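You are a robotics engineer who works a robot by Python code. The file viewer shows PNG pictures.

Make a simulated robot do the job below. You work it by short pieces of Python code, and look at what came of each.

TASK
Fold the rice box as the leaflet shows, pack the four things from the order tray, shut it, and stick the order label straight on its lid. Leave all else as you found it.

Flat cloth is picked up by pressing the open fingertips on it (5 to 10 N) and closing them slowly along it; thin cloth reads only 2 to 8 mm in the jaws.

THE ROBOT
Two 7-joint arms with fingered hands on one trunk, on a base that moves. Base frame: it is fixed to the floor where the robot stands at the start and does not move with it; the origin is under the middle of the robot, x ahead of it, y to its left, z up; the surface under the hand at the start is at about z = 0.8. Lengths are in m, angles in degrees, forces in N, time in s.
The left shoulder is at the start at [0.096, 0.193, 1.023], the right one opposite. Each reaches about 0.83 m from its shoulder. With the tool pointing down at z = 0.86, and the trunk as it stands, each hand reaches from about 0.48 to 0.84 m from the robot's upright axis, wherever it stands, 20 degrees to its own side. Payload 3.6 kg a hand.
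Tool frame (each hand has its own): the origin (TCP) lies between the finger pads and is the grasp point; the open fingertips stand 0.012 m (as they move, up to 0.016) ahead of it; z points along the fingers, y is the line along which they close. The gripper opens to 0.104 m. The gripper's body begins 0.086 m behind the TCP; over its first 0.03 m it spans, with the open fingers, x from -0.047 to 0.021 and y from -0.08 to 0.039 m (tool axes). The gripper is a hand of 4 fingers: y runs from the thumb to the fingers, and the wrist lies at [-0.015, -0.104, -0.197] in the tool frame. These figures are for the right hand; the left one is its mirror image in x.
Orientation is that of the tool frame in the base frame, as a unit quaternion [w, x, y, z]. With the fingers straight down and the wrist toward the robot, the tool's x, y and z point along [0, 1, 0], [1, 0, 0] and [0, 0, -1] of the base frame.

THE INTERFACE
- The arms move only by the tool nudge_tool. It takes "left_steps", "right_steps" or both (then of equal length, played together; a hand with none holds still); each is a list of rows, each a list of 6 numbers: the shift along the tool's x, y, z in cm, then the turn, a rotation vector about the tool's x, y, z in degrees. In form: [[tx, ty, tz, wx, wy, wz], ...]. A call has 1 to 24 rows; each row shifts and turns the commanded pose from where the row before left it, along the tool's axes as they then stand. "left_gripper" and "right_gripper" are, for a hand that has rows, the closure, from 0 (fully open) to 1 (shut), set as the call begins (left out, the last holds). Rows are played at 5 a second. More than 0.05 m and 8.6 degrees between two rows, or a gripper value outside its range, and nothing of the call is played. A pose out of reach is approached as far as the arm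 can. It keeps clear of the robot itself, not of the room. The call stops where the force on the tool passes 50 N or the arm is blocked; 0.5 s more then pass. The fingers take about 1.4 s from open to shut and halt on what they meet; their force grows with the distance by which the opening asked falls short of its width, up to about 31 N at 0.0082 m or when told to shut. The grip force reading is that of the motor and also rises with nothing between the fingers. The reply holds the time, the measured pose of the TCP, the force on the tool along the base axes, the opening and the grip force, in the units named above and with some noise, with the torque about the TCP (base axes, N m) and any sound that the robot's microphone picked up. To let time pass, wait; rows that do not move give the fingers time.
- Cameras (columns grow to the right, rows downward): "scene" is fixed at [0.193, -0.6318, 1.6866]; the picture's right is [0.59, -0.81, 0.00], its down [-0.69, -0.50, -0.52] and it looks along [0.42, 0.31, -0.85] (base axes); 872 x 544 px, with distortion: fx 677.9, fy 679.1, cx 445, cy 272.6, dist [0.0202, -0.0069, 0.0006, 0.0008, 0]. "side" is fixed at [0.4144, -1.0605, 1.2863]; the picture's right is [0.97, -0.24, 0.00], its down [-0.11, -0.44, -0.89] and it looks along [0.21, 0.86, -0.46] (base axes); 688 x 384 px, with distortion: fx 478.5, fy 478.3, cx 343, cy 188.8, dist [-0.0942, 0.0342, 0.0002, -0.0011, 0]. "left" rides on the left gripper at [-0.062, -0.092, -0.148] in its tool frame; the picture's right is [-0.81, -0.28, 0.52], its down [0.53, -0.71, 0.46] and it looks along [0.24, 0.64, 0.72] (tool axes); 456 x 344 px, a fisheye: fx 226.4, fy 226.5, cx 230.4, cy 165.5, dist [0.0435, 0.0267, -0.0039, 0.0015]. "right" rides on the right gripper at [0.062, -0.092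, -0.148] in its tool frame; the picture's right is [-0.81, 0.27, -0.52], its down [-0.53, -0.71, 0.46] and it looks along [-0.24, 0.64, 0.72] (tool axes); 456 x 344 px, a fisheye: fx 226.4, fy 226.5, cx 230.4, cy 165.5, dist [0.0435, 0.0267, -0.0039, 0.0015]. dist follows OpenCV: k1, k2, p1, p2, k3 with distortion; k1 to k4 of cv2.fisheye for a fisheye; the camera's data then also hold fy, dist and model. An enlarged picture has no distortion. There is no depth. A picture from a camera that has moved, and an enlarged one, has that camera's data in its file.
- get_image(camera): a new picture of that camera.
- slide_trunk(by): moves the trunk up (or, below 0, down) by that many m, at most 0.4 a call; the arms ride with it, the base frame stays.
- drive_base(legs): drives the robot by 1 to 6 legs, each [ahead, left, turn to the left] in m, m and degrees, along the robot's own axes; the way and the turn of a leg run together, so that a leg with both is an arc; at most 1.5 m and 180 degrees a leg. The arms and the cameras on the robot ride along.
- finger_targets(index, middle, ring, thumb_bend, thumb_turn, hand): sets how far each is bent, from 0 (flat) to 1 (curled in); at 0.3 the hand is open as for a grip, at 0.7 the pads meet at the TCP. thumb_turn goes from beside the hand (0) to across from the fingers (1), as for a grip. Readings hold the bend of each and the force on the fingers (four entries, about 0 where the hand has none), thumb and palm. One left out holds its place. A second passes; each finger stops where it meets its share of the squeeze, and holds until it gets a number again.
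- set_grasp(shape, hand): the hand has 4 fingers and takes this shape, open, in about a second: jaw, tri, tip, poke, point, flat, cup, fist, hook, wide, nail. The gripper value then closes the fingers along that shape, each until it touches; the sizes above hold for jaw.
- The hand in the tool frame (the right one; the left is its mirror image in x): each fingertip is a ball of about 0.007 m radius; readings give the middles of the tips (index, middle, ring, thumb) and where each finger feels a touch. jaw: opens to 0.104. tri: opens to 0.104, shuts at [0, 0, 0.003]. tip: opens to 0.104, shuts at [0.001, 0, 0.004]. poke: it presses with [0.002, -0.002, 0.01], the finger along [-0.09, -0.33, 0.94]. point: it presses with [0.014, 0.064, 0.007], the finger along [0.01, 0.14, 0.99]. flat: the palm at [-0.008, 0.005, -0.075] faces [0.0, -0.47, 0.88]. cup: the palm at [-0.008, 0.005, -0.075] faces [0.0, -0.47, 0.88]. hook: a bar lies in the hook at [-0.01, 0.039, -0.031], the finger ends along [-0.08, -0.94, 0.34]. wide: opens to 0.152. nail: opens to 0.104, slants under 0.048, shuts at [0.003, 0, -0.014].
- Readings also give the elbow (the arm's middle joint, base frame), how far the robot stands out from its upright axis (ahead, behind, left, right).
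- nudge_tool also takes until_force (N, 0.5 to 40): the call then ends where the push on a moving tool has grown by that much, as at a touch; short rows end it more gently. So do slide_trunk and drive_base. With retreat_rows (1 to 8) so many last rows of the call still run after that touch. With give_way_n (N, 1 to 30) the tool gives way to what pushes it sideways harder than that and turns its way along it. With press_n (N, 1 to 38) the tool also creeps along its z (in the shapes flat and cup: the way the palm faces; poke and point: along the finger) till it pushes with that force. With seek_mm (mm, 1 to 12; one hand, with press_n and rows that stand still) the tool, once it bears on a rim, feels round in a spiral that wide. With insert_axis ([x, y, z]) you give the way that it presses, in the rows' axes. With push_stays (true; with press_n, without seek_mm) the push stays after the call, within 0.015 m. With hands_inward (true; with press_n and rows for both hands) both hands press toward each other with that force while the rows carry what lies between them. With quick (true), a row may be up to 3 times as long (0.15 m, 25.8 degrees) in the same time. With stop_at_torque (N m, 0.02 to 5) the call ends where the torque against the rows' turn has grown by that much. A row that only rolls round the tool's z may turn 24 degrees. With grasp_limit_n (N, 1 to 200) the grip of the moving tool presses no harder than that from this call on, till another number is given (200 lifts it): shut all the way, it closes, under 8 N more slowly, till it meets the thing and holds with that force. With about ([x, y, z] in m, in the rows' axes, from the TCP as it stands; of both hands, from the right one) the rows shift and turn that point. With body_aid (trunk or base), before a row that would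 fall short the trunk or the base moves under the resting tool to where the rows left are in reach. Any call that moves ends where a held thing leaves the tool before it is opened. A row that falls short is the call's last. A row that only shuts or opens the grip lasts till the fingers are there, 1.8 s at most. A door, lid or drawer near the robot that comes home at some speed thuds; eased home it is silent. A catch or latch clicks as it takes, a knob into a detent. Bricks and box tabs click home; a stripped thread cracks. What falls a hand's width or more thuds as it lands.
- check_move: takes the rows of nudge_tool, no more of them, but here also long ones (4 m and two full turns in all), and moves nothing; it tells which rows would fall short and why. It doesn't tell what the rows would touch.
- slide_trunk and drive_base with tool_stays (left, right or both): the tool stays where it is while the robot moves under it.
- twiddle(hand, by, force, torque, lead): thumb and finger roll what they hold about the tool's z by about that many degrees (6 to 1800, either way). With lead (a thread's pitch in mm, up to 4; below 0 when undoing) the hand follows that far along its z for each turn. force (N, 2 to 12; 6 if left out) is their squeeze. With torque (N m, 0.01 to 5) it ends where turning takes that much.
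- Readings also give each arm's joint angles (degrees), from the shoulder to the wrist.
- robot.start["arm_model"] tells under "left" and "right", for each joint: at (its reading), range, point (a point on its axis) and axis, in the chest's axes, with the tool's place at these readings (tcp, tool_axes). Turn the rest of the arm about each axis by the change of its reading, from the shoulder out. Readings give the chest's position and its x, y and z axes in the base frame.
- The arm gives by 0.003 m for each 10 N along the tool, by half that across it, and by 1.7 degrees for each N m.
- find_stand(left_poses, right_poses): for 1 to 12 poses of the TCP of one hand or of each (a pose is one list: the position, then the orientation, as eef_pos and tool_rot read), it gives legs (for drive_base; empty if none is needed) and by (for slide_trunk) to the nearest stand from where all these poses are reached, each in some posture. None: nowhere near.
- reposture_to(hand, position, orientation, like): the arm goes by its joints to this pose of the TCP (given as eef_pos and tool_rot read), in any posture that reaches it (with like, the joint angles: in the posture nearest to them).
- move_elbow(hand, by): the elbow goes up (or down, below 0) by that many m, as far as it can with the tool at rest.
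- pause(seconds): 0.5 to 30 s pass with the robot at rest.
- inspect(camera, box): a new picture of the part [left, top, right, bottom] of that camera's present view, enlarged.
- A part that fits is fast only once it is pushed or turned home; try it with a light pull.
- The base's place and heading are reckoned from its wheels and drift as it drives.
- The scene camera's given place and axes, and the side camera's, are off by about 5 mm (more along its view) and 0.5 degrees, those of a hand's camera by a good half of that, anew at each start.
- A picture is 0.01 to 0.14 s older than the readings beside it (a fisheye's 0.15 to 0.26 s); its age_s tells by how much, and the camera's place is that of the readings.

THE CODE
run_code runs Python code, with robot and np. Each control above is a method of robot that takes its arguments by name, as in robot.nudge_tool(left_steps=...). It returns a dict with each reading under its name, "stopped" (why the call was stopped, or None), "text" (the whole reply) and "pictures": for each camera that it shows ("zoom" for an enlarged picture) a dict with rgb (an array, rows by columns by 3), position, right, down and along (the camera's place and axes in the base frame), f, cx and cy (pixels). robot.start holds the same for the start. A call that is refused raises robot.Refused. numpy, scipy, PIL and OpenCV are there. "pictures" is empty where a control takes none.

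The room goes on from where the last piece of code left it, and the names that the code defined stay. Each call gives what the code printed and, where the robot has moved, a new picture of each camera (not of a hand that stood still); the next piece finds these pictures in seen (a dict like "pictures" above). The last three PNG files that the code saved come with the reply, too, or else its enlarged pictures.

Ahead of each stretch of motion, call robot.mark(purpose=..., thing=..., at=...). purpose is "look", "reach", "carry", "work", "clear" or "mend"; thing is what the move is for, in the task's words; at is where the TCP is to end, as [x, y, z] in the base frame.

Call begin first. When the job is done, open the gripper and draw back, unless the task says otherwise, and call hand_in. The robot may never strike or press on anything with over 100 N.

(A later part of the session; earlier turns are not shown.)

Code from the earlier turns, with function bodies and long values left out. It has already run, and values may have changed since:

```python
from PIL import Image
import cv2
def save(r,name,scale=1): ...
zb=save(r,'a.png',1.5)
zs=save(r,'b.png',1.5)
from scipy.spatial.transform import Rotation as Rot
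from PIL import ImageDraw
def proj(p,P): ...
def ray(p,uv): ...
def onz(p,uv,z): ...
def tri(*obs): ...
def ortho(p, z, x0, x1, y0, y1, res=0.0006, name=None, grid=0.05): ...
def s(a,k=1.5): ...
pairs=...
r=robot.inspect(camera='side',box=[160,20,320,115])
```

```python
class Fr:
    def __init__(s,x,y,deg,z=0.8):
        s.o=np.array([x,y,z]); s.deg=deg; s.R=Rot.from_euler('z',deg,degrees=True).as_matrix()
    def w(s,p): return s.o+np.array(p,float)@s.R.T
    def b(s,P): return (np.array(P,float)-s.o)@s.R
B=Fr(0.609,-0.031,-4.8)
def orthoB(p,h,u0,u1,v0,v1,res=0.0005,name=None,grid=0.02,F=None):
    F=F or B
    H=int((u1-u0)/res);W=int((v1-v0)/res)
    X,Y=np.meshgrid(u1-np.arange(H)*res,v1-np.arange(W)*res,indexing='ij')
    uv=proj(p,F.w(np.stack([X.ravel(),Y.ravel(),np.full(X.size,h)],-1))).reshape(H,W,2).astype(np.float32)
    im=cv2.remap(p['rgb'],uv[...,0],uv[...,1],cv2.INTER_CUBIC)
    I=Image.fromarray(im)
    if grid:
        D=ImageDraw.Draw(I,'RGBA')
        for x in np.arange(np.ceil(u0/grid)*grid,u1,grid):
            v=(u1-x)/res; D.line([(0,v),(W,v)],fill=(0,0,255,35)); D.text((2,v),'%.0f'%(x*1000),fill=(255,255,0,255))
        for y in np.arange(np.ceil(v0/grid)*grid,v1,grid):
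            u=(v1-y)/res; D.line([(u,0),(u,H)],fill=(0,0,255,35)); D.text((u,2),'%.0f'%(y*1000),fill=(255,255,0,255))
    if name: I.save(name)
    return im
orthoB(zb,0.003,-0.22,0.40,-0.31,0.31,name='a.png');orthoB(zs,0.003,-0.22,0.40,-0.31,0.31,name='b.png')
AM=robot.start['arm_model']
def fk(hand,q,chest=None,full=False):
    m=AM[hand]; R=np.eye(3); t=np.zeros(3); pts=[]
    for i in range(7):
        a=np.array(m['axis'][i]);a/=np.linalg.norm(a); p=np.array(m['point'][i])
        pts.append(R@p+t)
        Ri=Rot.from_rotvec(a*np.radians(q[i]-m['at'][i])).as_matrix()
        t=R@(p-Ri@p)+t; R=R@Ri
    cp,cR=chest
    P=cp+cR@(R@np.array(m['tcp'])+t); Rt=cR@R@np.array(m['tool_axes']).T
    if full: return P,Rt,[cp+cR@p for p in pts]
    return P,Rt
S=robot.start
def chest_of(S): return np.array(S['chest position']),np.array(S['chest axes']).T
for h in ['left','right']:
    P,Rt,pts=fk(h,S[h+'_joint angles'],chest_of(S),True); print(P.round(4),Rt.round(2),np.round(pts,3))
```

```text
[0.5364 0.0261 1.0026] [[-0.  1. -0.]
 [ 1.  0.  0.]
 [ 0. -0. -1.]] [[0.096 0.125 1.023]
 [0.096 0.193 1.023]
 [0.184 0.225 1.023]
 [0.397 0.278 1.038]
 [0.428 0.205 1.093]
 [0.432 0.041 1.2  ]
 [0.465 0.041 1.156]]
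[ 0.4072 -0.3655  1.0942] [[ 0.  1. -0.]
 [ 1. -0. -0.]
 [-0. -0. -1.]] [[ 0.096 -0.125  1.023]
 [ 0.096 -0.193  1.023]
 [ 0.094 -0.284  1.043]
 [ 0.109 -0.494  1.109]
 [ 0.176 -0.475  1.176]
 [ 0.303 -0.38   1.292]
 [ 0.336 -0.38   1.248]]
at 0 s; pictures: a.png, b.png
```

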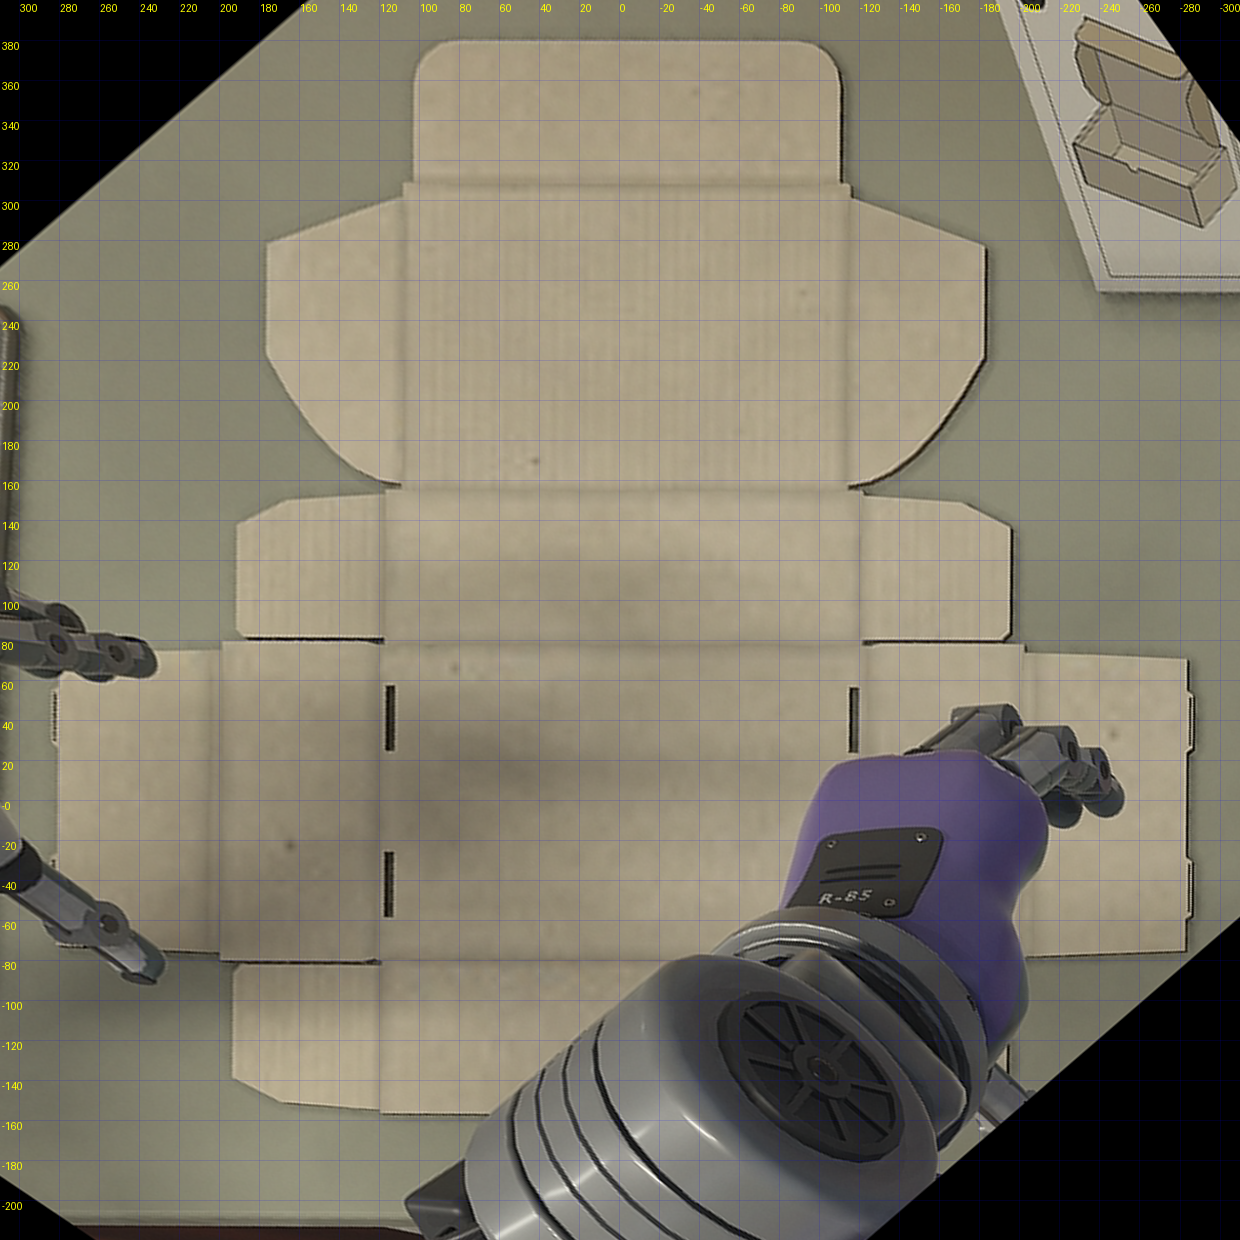

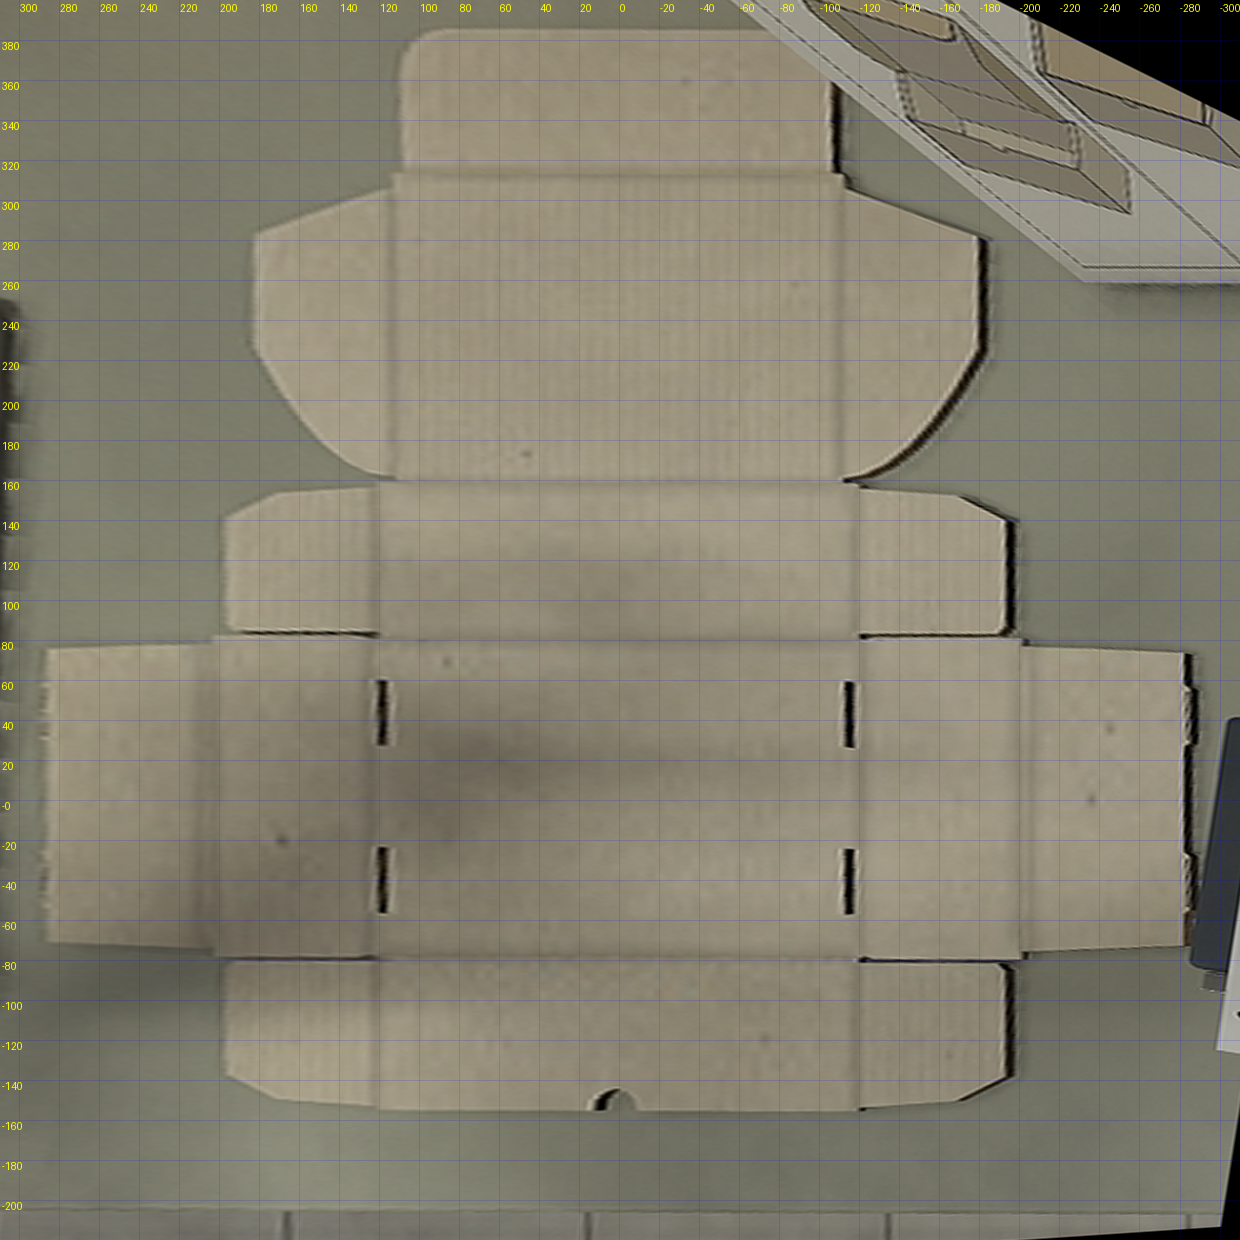

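```python
from scipy.spatial.transform import Slerp
from scipy.interpolate import PchipInterpolator
R0=np.array([[0,1,0],[1,0,0],[0,0,-1.]])
def Rb(yaw,pitch=0,roll=0,F=None):
    F=F or B
    return Rot.from_euler('z',yaw+F.deg,degrees=True).as_matrix()@R0@Rot.from_euler('x',-pitch,degrees=True).as_matrix()@Rot.from_euler('y',roll,degrees=True).as_matrix()
def q2R(q): return Rot.from_quat([q[1],q[2],q[3],q[0]]).as_matrix()
def R2q(R): q=Rot.from_matrix(R).as_quat(); return [q[3],q[0],q[1],q[2]]
def meas(h,r=None):
    r=r or S; return np.array(r[h+'_eef_pos'],float),q2R(r[h+'_tool_rot'])
def pose(p,R,tip=(0,0,0),F=None):
    F=F or B
    return F.w(p)-R@np.array(tip,float),R
cmd={h:meas(h) for h in ('left','right')}
def rows_of(p0,poses):
    rows=[];P,R=p0
    for P1,R1 in poses:
        rows.append([float(x) for x in list(R.T@(P1-P)*100)+list(np.degrees(Rot.from_matrix(R.T@R1).as_rotvec()))]);P,R=P1,R1
    return rows
def seglen(a,b,step,astep):
    return max(np.linalg.norm(b[0]-a[0])/step,np.degrees(Rot.from_matrix(a[1].T@b[1]).magnitude())/astep,1e-3)
def plan(p0,wps,step=0.035,astep=7,n=None,ease=True):
    W=[p0]+list(wps); t=np.r_[0,np.cumsum([seglen(W[i],W[i+1],step,astep) for i in range(len(W)-1)])]
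    if n is None: n=max(1,int(np.ceil(t[-1]*(1.2 if ease else 1)-1e-6)))
    f=np.arange(1,n+1)/n
    if ease and n>3:
        w=np.minimum(1,np.minimum(np.arange(1,n+1),np.arange(n,0,-1))/2.0); f=np.cumsum(w)/w.sum()
    tt=np.minimum(f*t[-1],t[-1])
    Ps=np.stack([np.interp(tt,t,[w_[0][k] for w_ in W]) for k in range(3)],-1)
    Rs=Slerp(t,Rot.from_matrix([w_[1] for w_ in W]))(tt).as_matrix()
    return list(zip(Ps,Rs))
def chk(h,wps,p0=None):
    r=robot.check_move(**{h+'_steps':rows_of(p0 or cmd[h],wps)}); return r['text']
print(chk('left',[pose((0.01,0.06,0.02),Rb(-45))]))
print(chk('right',[pose((-0.15,-0.04,0.04),Rb(0,15)),pose((-0.14,-0.04,0.01),Rb(0,15)),pose((-0.03,-0.04,0.07),Rb(0,15))]))
print(chk('right',[pose((0.1,-0.15,0.1),Rb(-20,25)),pose((0.31,-0.15,0.0),Rb(-20,25))]))
print(chk('right',[pose((0.0,-0.2,0.1),Rb(45,15)),pose((0.0,-0.27,0.01),Rb(90,15)),pose((0.0,-0.1,0.17),Rb(90,15)),pose((0.0,-0.1,0.03),Rb(90,0))]))
print(chk('left',[pose((0.0,0.2,0.1),Rb(-45,15)),pose((0.0,0.27,0.01),Rb(-90,15)),pose((0.0,0.1,0.17),Rb(-90,15)),pose((0.0,0.1,0.03),Rb(-90,0))]))
```

```text
every row is in reach
left fingertips at the last pose, as now bent (base frame): [[0.657, -0.02, 0.818], [0.671, -0.01, 0.817], [0.685, 0.001, 0.821], [0.586, 0.073, 0.819]]
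right hand would fall short: row 1, 2, 3 (row 1: joint 4 at its end (1 is at the shoulder); short by 0.197 m and 8.0 degrees; another posture of the arm reaches the last pose; with body_aid the robot looks for a place from which the rows are in reach)
right fingertips at the last pose, as now bent (base frame): [[0.633, -0.067, 0.883], [0.632, -0.084, 0.882], [0.63, -0.101, 0.886], [0.519, -0.063, 0.854]]
right hand would fall short: row 2 (row 2: joint 2 at its end (1 is at the shoulder); short by 0.18 m and 0.0 degrees; the last pose is in reach with the trunk moved by -0.15 m; with body_aid the robot looks for a place from which the rows are in reach)
right fingertips at the last pose, as now bent (base frame): [[0.956, -0.224, 0.822], [0.95, -0.24, 0.822], [0.941, -0.255, 0.825], [0.857, -0.185, 0.774]]
every row is in reach
right fingertips at the last pose, as now bent (base frame): [[0.599, -0.072, 0.828], [0.616, -0.073, 0.827], [0.633, -0.074, 0.831], [0.595, -0.189, 0.829]]
every row is in reach
left fingertips at the last pose, as now bent (base frame): [[0.607, 0.012, 0.828], [0.624, 0.009, 0.827], [0.641, 0.007, 0.831], [0.623, 0.128, 0.829]]
at 0 s; pictures: scene, side
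```

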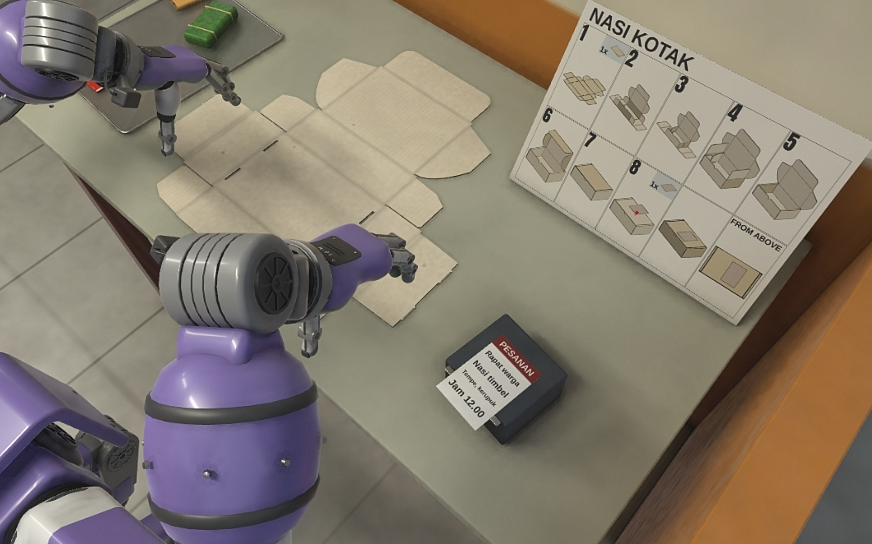

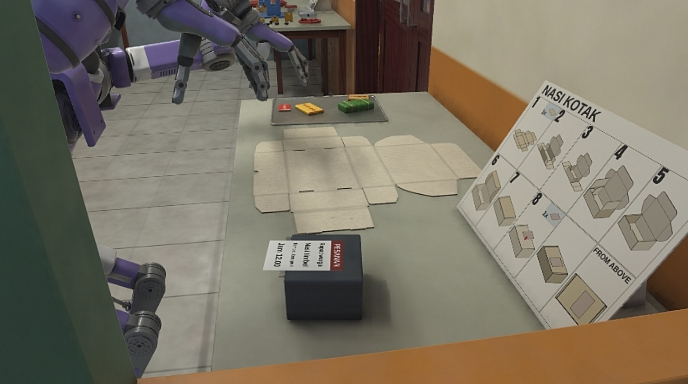

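```python
def fkj(hand,q,chest):
    m=AM[hand]; R=np.eye(3); t=np.zeros(3); pts=[];ax=[]
    for i in range(7):
        a=_AX[hand][i]; p=_PT[hand][i]
        pts.append(R@p+t); ax.append(R@a)
        Ri=cv2.Rodrigues(a*np.radians(q[i]-m['at'][i]))[0]
        t=R@(p-Ri@p)+t; R=R@Ri
    cp,cR=chest
    P=cp+cR@(R@np.array(m['tcp'])+t); Rt=cR@R@_TA[hand]
    pts=np.array(pts)@cR.T+cp; ax=np.array(ax)@cR.T
    J=np.vstack([np.cross(ax,P-pts).T,ax.T*0.2])
    return P,Rt,J,pts
_AX={h:np.array(AM[h]['axis'])/np.linalg.norm(AM[h]['axis'],axis=1)[:,None] for h in AM}
_PT={h:np.array(AM[h]['point']) for h in AM}
_TA={h:Rot.from_matrix(np.array(AM[h]['tool_axes']).T).as_matrix() for h in AM}
LIM=np.array(AM['left']['range'])
def ik(h,ps,q0,chest,it=80,center=0.0):
    q=np.array(q0,float)
    for k in range(it):
        P,R,J,pts=fkj(h,q,chest)
        e=np.r_[ps[0]-P,0.2*cv2.Rodrigues(ps[1]@R.T)[0].ravel()]
        if np.linalg.norm(e)<2e-4 and (k>25 or not center): break
        free=np.ones(7,bool)
        for _ in range(3):
            Jf=J*free; Ji=Jf.T@np.linalg.inv(Jf@Jf.T+1e-4*np.eye(6)); dq=np.degrees(Ji@e)
            if center and k<25:
                g=-(1/np.maximum(LIM[:,1]-q,2)**2-1/np.maximum(q-LIM[:,0],2)**2)*2000; g=np.clip(g,-6,6)*free
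                dq=dq+center*(g-Ji@(Jf@g))
            bad=((q>=LIM[:,1]-1e-6)&(dq>0))|((q<=LIM[:,0]+1e-6)&(dq<0))
            if not bad.any(): break
            free&=~bad
        m=np.abs(dq).max()
        if m>15: dq*=15/m
        q=np.clip(q+dq,LIM[:,0],LIM[:,1])
    return q,np.linalg.norm(e),pts
def sols(h,ps,chest=None,n=25):
    chest=chest or chest_of(S); rng=np.random.default_rng(0); out=[]
    for k in range(n):
        q,e,pts=ik(h,ps,rng.uniform(LIM[:,0],LIM[:,1]),chest,center=1)
        if e<1e-3 and all(np.abs(q-o[0]).max()>25 for o in out): out.append((q,pts[3],np.minimum(q-LIM[:,0],LIM[:,1]-q).min()))
    for o in sorted(out,key=lambda o:-o[2]): print('   ',o[0].round(0),'elbow',o[1].round(2),'margin %.0f'%o[2])
for nm,h,ps in [('front yaw0','right',pose((-0.14,-0.04,0.01),Rb(0,15))),('front yaw30','right',pose((-0.14,-0.04,0.01),Rb(30,15))),('front end','right',pose((-0.03,-0.04,0.07),Rb(0,15))),
   ('hold','left',pose((0.01,0.06,0.01),Rb(-45))),('side','right',pose((0.0,-0.27,0.01),Rb(90,15))),('sidein','right',pose((0.0,-0.1,0.03),Rb(90,0))),('hook','right',pose((0.31,-0.15,0.0),Rb(-20,25))),('hook2','right',pose((0.31,-0.15,0.0),Rb(10,25))),('tray','left',pose((0.1,0.45,0.01),Rb(0,0)))]:
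    print(nm); sols(h,ps)
```

```text
front yaw0
    [ 127.   34. -102.  141. -148.  102.  -70.] elbow [ 0.37 -0.34  1.02] margin 3
    [ 136.   31. -111.  141.   36.  -98.  117.] elbow [ 0.38 -0.33  1.06] margin 3
    [  44.  -16.  -27.  141.  -34. -101.    6.] elbow [ 0.16 -0.1   0.73] margin 3
    [  57.    5.  -37.  141.  160.  113. -149.] elbow [ 0.22 -0.2   0.74] margin 2
    [  99.   33.  -75.  141. -162.  113.  -94.] elbow [ 0.34 -0.34  0.9 ] margin 2
    [ -50.  147.   75.  141.   33. -101.  113.] elbow [ 0.37 -0.34  1.03] margin 0
    [ -50.  147.   75.  141. -147.  101.  -67.] elbow [ 0.37 -0.34  1.03] margin 0
    [  92.   31.  -69.  141.   14. -115.   80.] elbow [ 0.33 -0.33  0.87] margin 0
front yaw30
    [  81.   46.  -54.  142. -151.   82. -128.] elbow [ 0.27 -0.4   0.87] margin 2
    [ 125.   53. -101.  142.   28.  -66.   80.] elbow [ 0.31 -0.42  1.01] margin 2
    [100.  52. -74. 142.  30. -74.  65.] elbow [ 0.29 -0.42  0.93] margin 2
    [ 61.  28. -31. 142.  24. -93.  29.] elbow [ 0.24 -0.33  0.78] margin 2
    [-23. 140.  44. 142.  21. -55. 107.] elbow [ 0.32 -0.38  1.13] margin 2
    [-47. 129.  70. 142.  28. -64.  85.] elbow [ 0.31 -0.42  1.04] margin 2
front end
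    [ 128.   36.  -89.  121. -140.   90.  -91.] elbow [ 0.36 -0.35  1.03] margin 23
    [136.  36. -98. 121.  43. -85.  94.] elbow [ 0.36 -0.35  1.06] margin 23
    [ 100.   29.  -58.  121.   24. -103.   67.] elbow [ 0.36 -0.32  0.91] margin 12
    [  99.   29.  -56.  121. -157.  104. -115.] elbow [ 0.36 -0.32  0.9 ] margin 7
    [-31. 147.  67. 121.  47. -77. 102.] elbow [ 0.36 -0.34  1.12] margin 0
    [ -31.  147.   67.  121. -133.   77.  -78.] elbow [ 0.36 -0.34  1.12] margin 0
    [  72.   -6.  -20.  121.  164.  107. -164.] elbow [ 0.3  -0.15  0.79] margin 0
hold
    [119.  32. -81.  86.  80. -57.   5.] elbow [0.37 0.33 0.99] margin 51
    [ 93.  18. -39.  86.  55. -84.  -7.] elbow [0.36 0.27 0.88] margin 31
    [ 154.   21. -136.   86.  128.  -23.   -8.] elbow [0.37 0.28 1.14] margin 11
    [  91.   15.  -34.   86. -129.   87.  171.] elbow [0.36 0.26 0.87] margin 1
    [ 159.   15. -147.   86.  -25.   17.  152.] elbow [0.37 0.26 1.16] margin 0
side
    [ 128.   54. -103.   55.  -30.   80.   85.] elbow [ 0.3  -0.43  1.02] margin 35
    [101.  49. -46.  55. 115. -93. -82.] elbow [ 0.3  -0.41  0.94] margin 22
    [-41. 129.  53.  55. -13.  77.  78.] elbow [ 0.31 -0.42  1.05] margin 18
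    [-50. 127.  71.  55. 154. -79. -96.] elbow [ 0.31 -0.43  1.03] margin 10
    [ 143.   11.  137.   55. -100. -101. -138.] elbow [ 0.39 -0.27  1.09] margin 10
    [144.  12. 141.  55.  77.  99.  42.] elbow [ 0.39 -0.28  1.09] margin 6
    [ -29.  147.    3.   55. -148.  -80. -124.] elbow [ 0.35 -0.36  1.11] margin 0
sidein
    [124.  40. -84.  75. -63.  71. 125.] elbow [ 0.35 -0.37  1.01] margin 44
    [111.  38. -62.  75. 102. -81. -52.] elbow [ 0.35 -0.36  0.97] margin 34
    [-42. 141.  71.  75. 135. -61. -63.] elbow [ 0.35 -0.37  1.06] margin 6
    [-36. 143.  60.  75. -36.  57. 112.] elbow [ 0.35 -0.36  1.09] margin 4
    [152. -22. 135.  75.  86.  87.  51.] elbow [ 0.37 -0.1   1.13] margin 1
    [ 150.  -23.  132.   75.  -91.  -90. -129.] elbow [ 0.38 -0.09  1.12] margin 0
hook
hook2
tray
    [ 131.   35. -115.   26.  125.  -48.  -21.] elbow [0.37 0.35 1.03] margin 24
    [130.  12. 111.  26. -82. -57. -51.] elbow [0.4  0.28 1.03] margin 24
    [131.  13. 117.  26.  91.  56. 129.] elbow [0.4  0.29 1.03] margin 24
    [121.  12.  74.  26. 134.  66. 133.] elbow [0.4  0.28 1.  ] margin 24
    [ 112.   29.  -22.   26. -137.   66.  156.] elbow [0.37 0.33 0.98] margin 16
    [ 131.   35. -116.   26.  -54.   48.  158.] elbow [0.37 0.35 1.03] margin 14
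    [-57. 144.  99.  26. -86.  55. 161.] elbow [0.37 0.35 1.01] margin 3
    [136.  17. 144.  26.  62.  49. 131.] elbow [0.39 0.3  1.05] margin 3
    [-48. 145.  62.  26. 127. -47. -22.] elbow [0.37 0.35 1.03] margin 2
    [-45. 147.  45.  26. -34.  45. 154.] elbow [0.37 0.35 1.04] margin 0
at 0 s; pictures: none, as the robot has not moved
```

```python
def upd(r):
    global S
    S=dict(S); S.update({k:v for k,v in r.items() if k not in('pictures',)})
    return r
def show(r,hands=('left','right')):
    if r.get('stopped'): print('STOPPED:',r['stopped'])
    for h in hands:
        P,R=meas(h); tips=np.array(S[h+'_fingertips'])
        print(h,'tcp(box mm)',(B.b(P)*1000).round(1),'F(box)',(np.array(S[h+'_ft_force'])@B.R).round(1),'open',S[h+'_opening'],'ff',S[h+'_finger forces'],'q',np.round(S[h+'_joint angles']).astype(int).tolist())
        print('    tips(box mm)',(B.b(P+tips@R.T)*1000).round(1).tolist())
    known=('left_','right_','time','trunk','robot x','stands out','chest')
    ex=[l for l in r['text'].split('\n') if not l.startswith(known)]
    if ex: print('   ',ex)
def go(left=None,right=None,step=0.035,astep=7,ease=True,n=None,quiet=False,**kw):
    W={h:w for h,w in (('left',left),('right',right)) if w is not None}
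    if n is None: n=max(len(plan(cmd[h],w,step,astep,ease=ease)) for h,w in W.items())
    PL={h:plan(cmd[h],w,step,astep,n=n,ease=ease) for h,w in W.items()}
    k=int(np.ceil(n/24)); cuts=np.linspace(0,n,k+1).round().astype(int)
    for a,b in zip(cuts[:-1],cuts[1:]):
        args={h+'_steps':rows_of(cmd[h],PL[h][a:b]) for h in W}
        r=upd(robot.nudge_tool(**args,**kw))
        for h in W:
            cmd[h]=PL[h][b-1]
            if r['stopped'] or kw.get('press_n') or np.linalg.norm(meas(h)[0]-cmd[h][0])>0.012: cmd[h]=meas(h)
        if r['stopped']: break
    if not quiet: show(r,W.keys())
    return r
def chk2(left=None,right=None,step=0.035,astep=7):
    W={h:w for h,w in (('left',left),('right',right)) if w is not None}
    n=min(24,max(len(plan(cmd[h],w,step,astep)) for h,w in W.items()))
    r=robot.check_move(**{h+'_steps':rows_of(cmd[h],plan(cmd[h],w,n=n)) for h,w in W.items()})
    print([l for l in r['text'].split('\n') if 'fingertips at' not in l])
for yaw,pit in [(30,15),(40,15),(30,5),(20,5)]:
    chk2(left=[pose((0.01,0.06,0.03),Rb(-45))],right=[pose((-0.16,-0.08,0.12),Rb(yaw,pit)),pose((-0.15,-0.04,0.04),Rb(yaw,pit)),pose((-0.145,-0.04,0.0),Rb(yaw,pit))])
robot.mark(purpose='reach',thing='rice box base and front wall',at=B.w((0.01,0.06,0.013)).tolist())
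r=upd(robot.set_grasp(shape='poke',hand='left')); print(S['left_fingertips'],S['left_bend'])
r=upd(robot.set_grasp(shape='nail',hand='right')); print(S['right_fingertips'],S['right_bend'])
```

```text
['right hand would fall short: row 9, 10, 11, 12, 13, 14, 15 (row 9: joint 4 at its end (1 is at the shoulder); short by 0.011 m and 1.0 degrees; another posture of the arm reaches the last pose; with body_aid the robot looks for a place from which the rows are in reach)']
['right hand would fall short: row 12 (row 12: joint 4 at its end (1 is at the shoulder); short by 0.03 m and 1.0 degrees; another posture of the arm reaches the last pose; with body_aid the robot looks for a place from which the rows are in reach)']
['every row is in reach']
['every row is in reach']
[[-0.0027, 0.0066, 0.0054], [0.0089, -0.0036, -0.0431], [0.0255, -0.007, -0.0504], [-0.0108, 0.0024, -0.0394]] [0.68, 0.9, 0.92, 1.0, 0.94]
[[0.0008, 0.0578, 0.003], [-0.009, -0.0036, -0.0421], [-0.0237, -0.0068, -0.0498], [-0.0005, -0.0592, 0.0022]] [0.31, 0.9, 0.92, 0.3, 0.97]
at 2 s; pictures: scene, left, side
```

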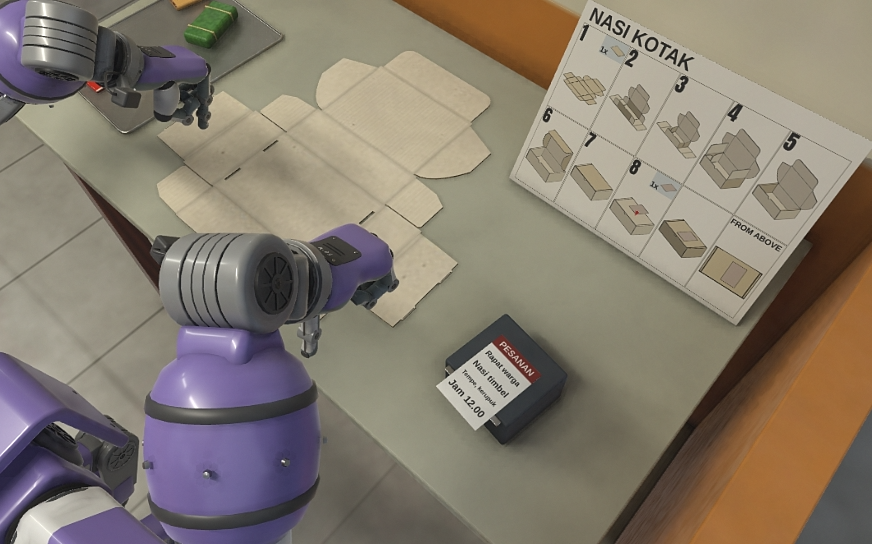

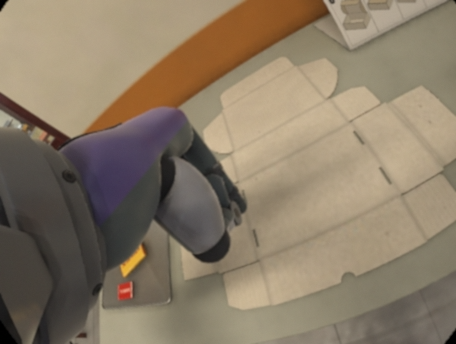

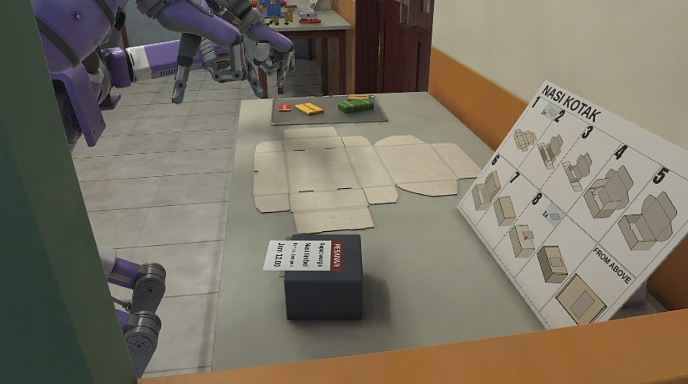

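```python
r=go(left=[pose((0.01,0.06,0.022),Rb(-45))],right=[pose((-0.16,-0.08,0.12),Rb(20,7)),pose((-0.148,-0.04,0.02),Rb(20,7))],right_gripper=0.68)
print(S['right_fingertips'],S['right_bend'],S['chest position'])
def zoomat(cam,Pw,halfw,name,scale=1.4):
    p=robot.start['pictures'][cam] if cam in('scene','side') else robot.get_image(camera=cam)['pictures'][cam]
    u,v=proj(p,Pw)[0]; H,W=p['rgb'].shape[:2]; hh=halfw*H/W
    u=min(max(u,halfw),W-halfw); v=min(max(v,hh),H-hh)
    z=robot.inspect(camera=cam,box=[int(u-halfw),int(v-hh),int(u+halfw),int(v+hh)])['pictures']['zoom']
    if name: save(z,name,scale)
    return z
def tipsw(h): P,R=meas(h); return P+np.array(S[h+'_fingertips'])@R.T
def draw(z,name,pts=(),lines=(),scale=2,rad=None):
    I=Image.fromarray(z['rgb']); I=I.resize((int(I.width*scale),int(I.height*scale)),Image.LANCZOS); D=ImageDraw.Draw(I)
    f=lambda P:(proj(z,P)+0.5)*scale-0.5
    for P in pts:
        u,v=f(P)[0]; r_=3 if rad is None else rad*z['f']*scale/np.linalg.norm(P-z['position'])
        D.ellipse([u-r_,v-r_,u+r_,v+r_],outline=(255,0,0))
    for L in lines:
        D.line([tuple(x) for x in f(L)],fill=(0,255,255),width=1)
    I.save(name)
z1=zoomat('side',meas('right')[0]+[0,0,0.015],55,None); draw(z1,'a.png',pts=list(tipsw('right')),rad=0.007)
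z2=zoomat('side',meas('left')[0]+[0,0,0.015],55,None); draw(z2,'b.png',pts=list(tipsw('left')),rad=0.007)
z3=zoomat('right',meas('right')[0],60,None); draw(z3,'c.png',pts=list(tipsw('right')),rad=0.007)
```

```text
left tcp(box mm) [10.6 60.3 23.5] F(box) [-0.6  0.5 -0.1] open 0.0001 ff [0.0, 0.0, 0.0, 0.1, 0.1, 0.1] q [108, 28, -63, 86, 71, -69, 2]
    tips(box mm) [[10.2, 58.0, 20.6], [14.3, 69.4, 70.1], [23.6, 82.2, 78.5], [4.8, 58.5, 64.2]]
right tcp(box mm) [-147.6  -40.8   19.8] F(box) [ 0.  -0.3  0.9] open 0.0333 ff [0.0, 0.0, 0.1, 0.1, 0.0, 0.0] q [-27, 141, 58, 140, 44, -66, 101]
    tips(box mm) [[-128.8, -31.7, 36.9], [-153.4, -52.6, 66.4], [-152.2, -69.2, 73.9], [-173.0, -47.7, 31.8]]
    ["left joints allow a turn about the tool's z of: [70.0, -150.0]", "right joints allow a turn about the tool's z of: [20.0, -50.0]"]
[[0.0022, 0.0227, -0.0145], [-0.0091, -0.0038, -0.0474], [-0.0251, -0.0074, -0.0554], [0.0022, -0.0246, -0.0151]] [0.7, 0.93, 0.95, 0.5, 1.0] [0.0804, -0.0001, 1.0354]
at 6 s; pictures: scene, right, left, side, a.png, b.png, c.png
```

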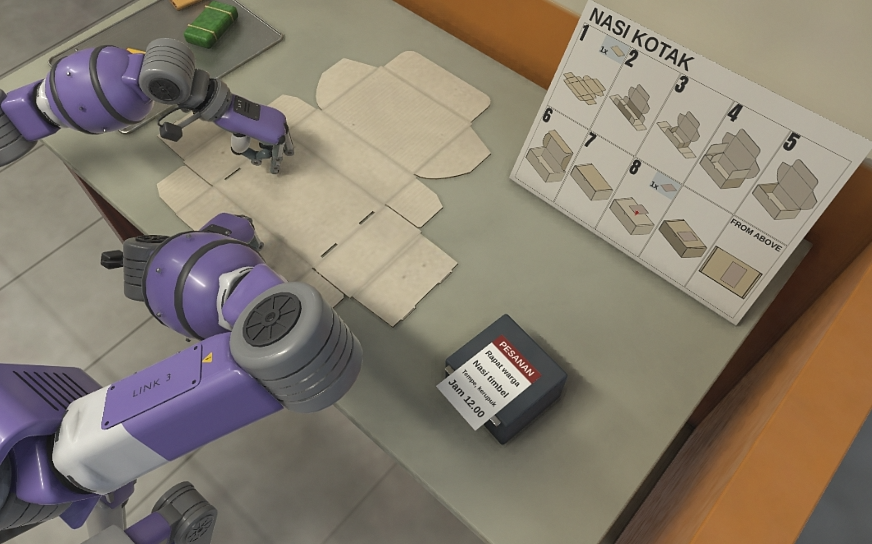

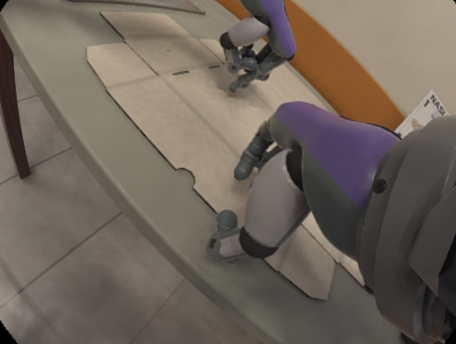

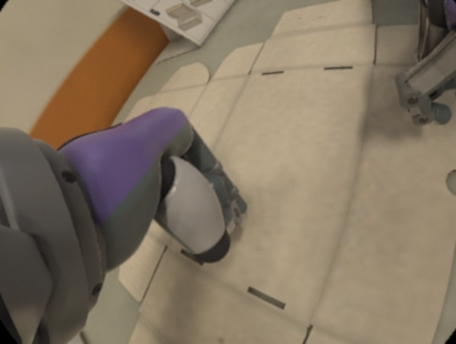

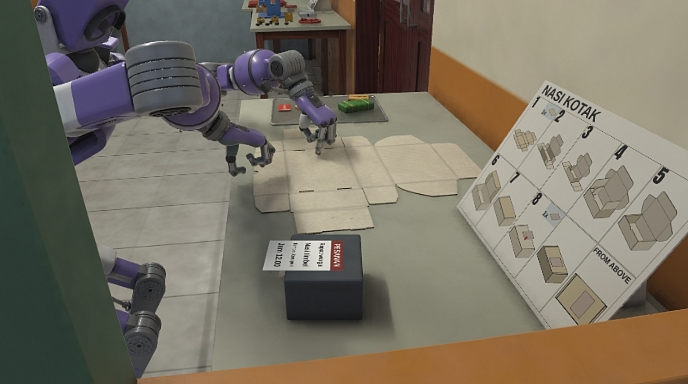

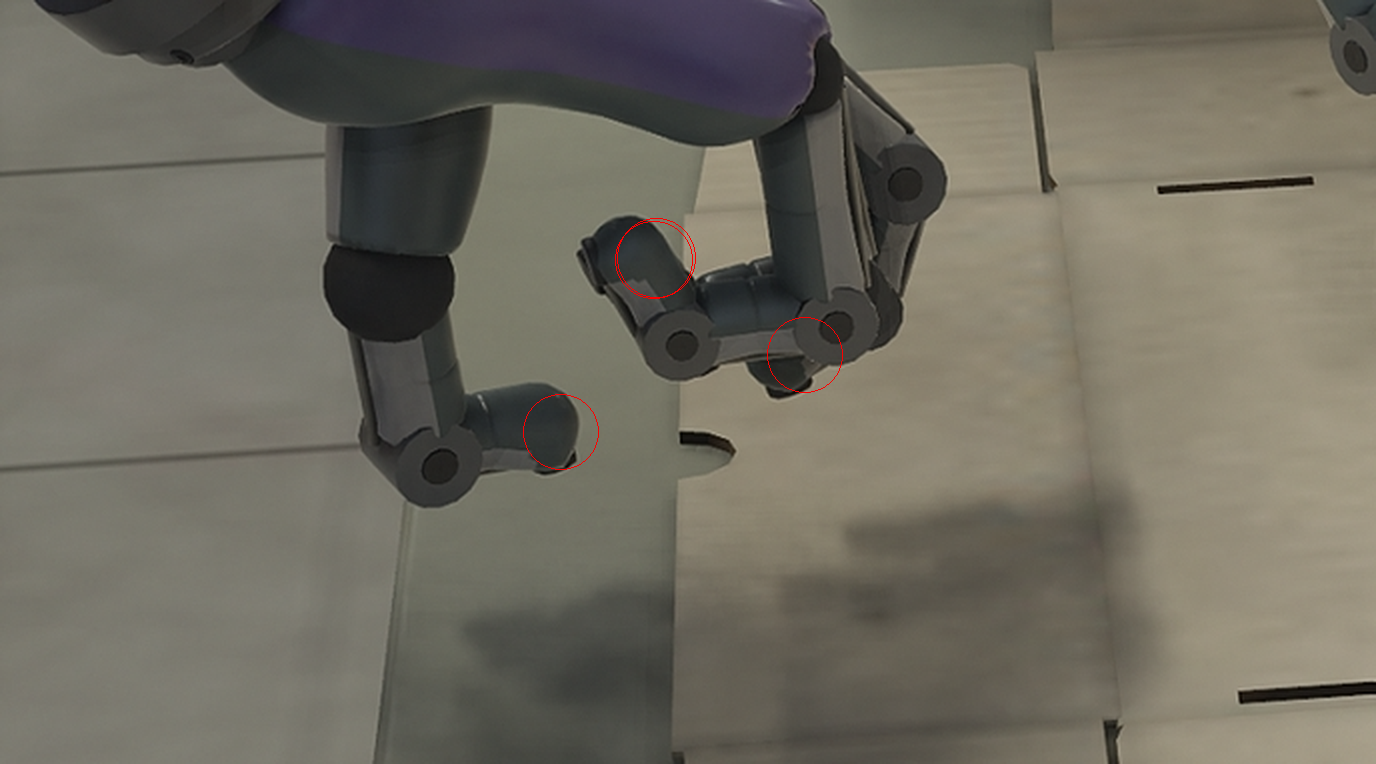

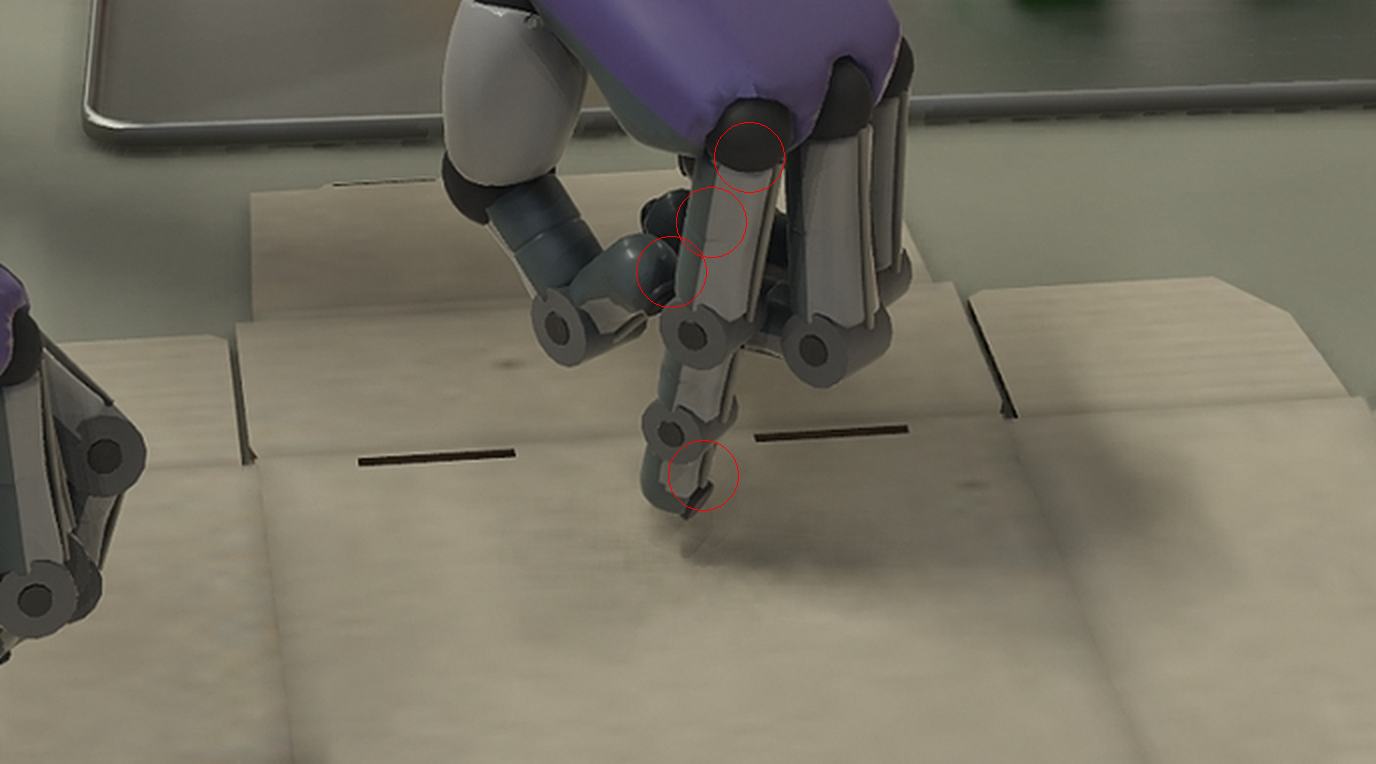

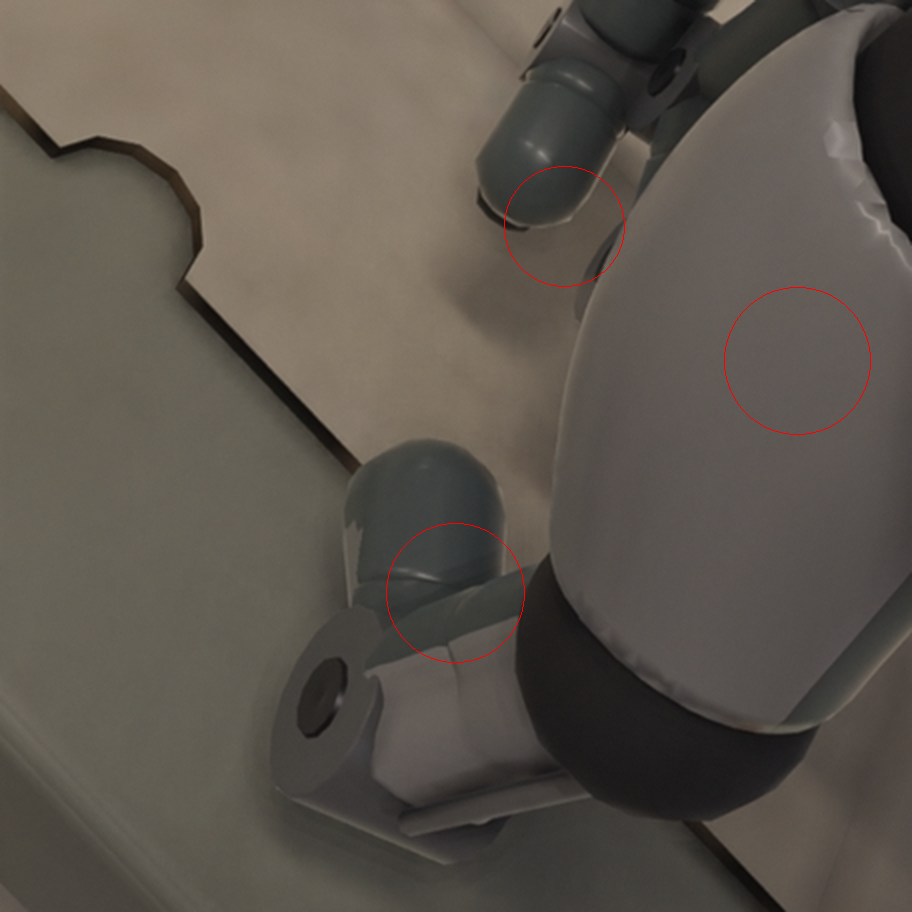

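```python
S0=robot.start
def tips_of(h,r): P,R=meas(h,r); return P+np.array(r[h+'_fingertips'])@R.T
def crop(z,name,c,half,scale,pts=(),rad=0.007):
    z2=dict(z); x0=int(c[0]-half);y0=int(c[1]-half)
    z2['rgb']=np.ascontiguousarray(np.pad(z['rgb'],((200,200),(200,200),(0,0)))[y0+200:y0+200+2*half,x0+200:x0+200+2*half]); z2['cx']=z['cx']-x0; z2['cy']=z['cy']-y0
    draw(z2,name,pts=pts,scale=scale,rad=rad); return Image.open(name).copy()
def sheet(ims,name,cols=4):
    w=max(i.width for i in ims);h=max(i.height for i in ims); rows=-(-len(ims)//cols)
    M=Image.new('RGB',(w*min(cols,len(ims)),h*rows))
    for k,i in enumerate(ims): M.paste(i,((k%cols)*w,(k//cols)*h))
    M.save(name)
ims=[]
L0=tips_of('left',S0);R0t=tips_of('right',S0)
for P in [L0[0],L0[3],R0t[2]]:
    ims.append(crop(zb,'/tmp/t.png',proj(zb,P)[0],30,6,[P]))
zsc=zoomat('scene',tipsw('left')[0],70,None)
ims.append(crop(zsc,'/tmp/t.png',proj(zsc,tipsw('left')[0])[0],90,2,[tipsw('left')[0]]))
ps=S0['pictures']['side']
for P in [L0[0],R0t[3],R0t[2]]:
    ims.append(crop(ps,'/tmp/t.png',proj(ps,P)[0],15,12,[P]))
sheet(ims,'a.png')
pr=robot.get_image(camera='right')['pictures']['right']; pl=robot.get_image(camera='left')['pictures']['left']
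def boxlines(F=None,h=0.003):
    F=F or B
    L=[]
    for sg in(1,-1):
        for u0,u1 in((-0.058,-0.026),(0.025,0.057)): L.append([(u0,sg*0.1155,h),(u1,sg*0.1155,h)])
    L.append([(-0.157,v,h) for v in np.linspace(-0.119,0.119,10)])
    return [F.w(l) for l in L]
draw(pr,'b.png',pts=list(tipsw('right'))+[tipsw('left')[0]],lines=boxlines(),scale=3,rad=0.007)
draw(pl,'c.png',pts=[tipsw('left')[0],tipsw('right')[3],tipsw('right')[0]],lines=boxlines(),scale=3,rad=0.007)
print({k:v for k,v in pr.items() if k!='rgb'});print({k:v for k,v in z3.items() if k!='rgb'})
print(S['robot x, y, heading'])
```

```text
{'position': array([ 0.336 , -0.0254,  0.9565]), 'right': array([ 0.4148, -0.7294,  0.5441]), 'down': array([-0.4943, -0.6826, -0.5383]), 'along': array([ 0.764 , -0.0456, -0.6437]), 'f': 226.4, 'cx': 230.4, 'cy': 165.5, 'fy': 226.5, 'dist': array([ 0.0435,  0.0267, -0.0039,  0.0015]), 'model': 'fisheye', 'age_s': 0.22}
{'position': array([ 0.336 , -0.0254,  0.9565]), 'right': array([ 0.4148, -0.7294,  0.5441]), 'down': array([-0.4943, -0.6826, -0.5383]), 'along': array([ 0.764 , -0.0456, -0.6437]), 'f': 804.2, 'cx': 225.4, 'cy': 60.3, 'age_s': 0.22}
[-0.0012, -0.0015, -0.2]
at 6 s; pictures: a.png, b.png, c.png
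```

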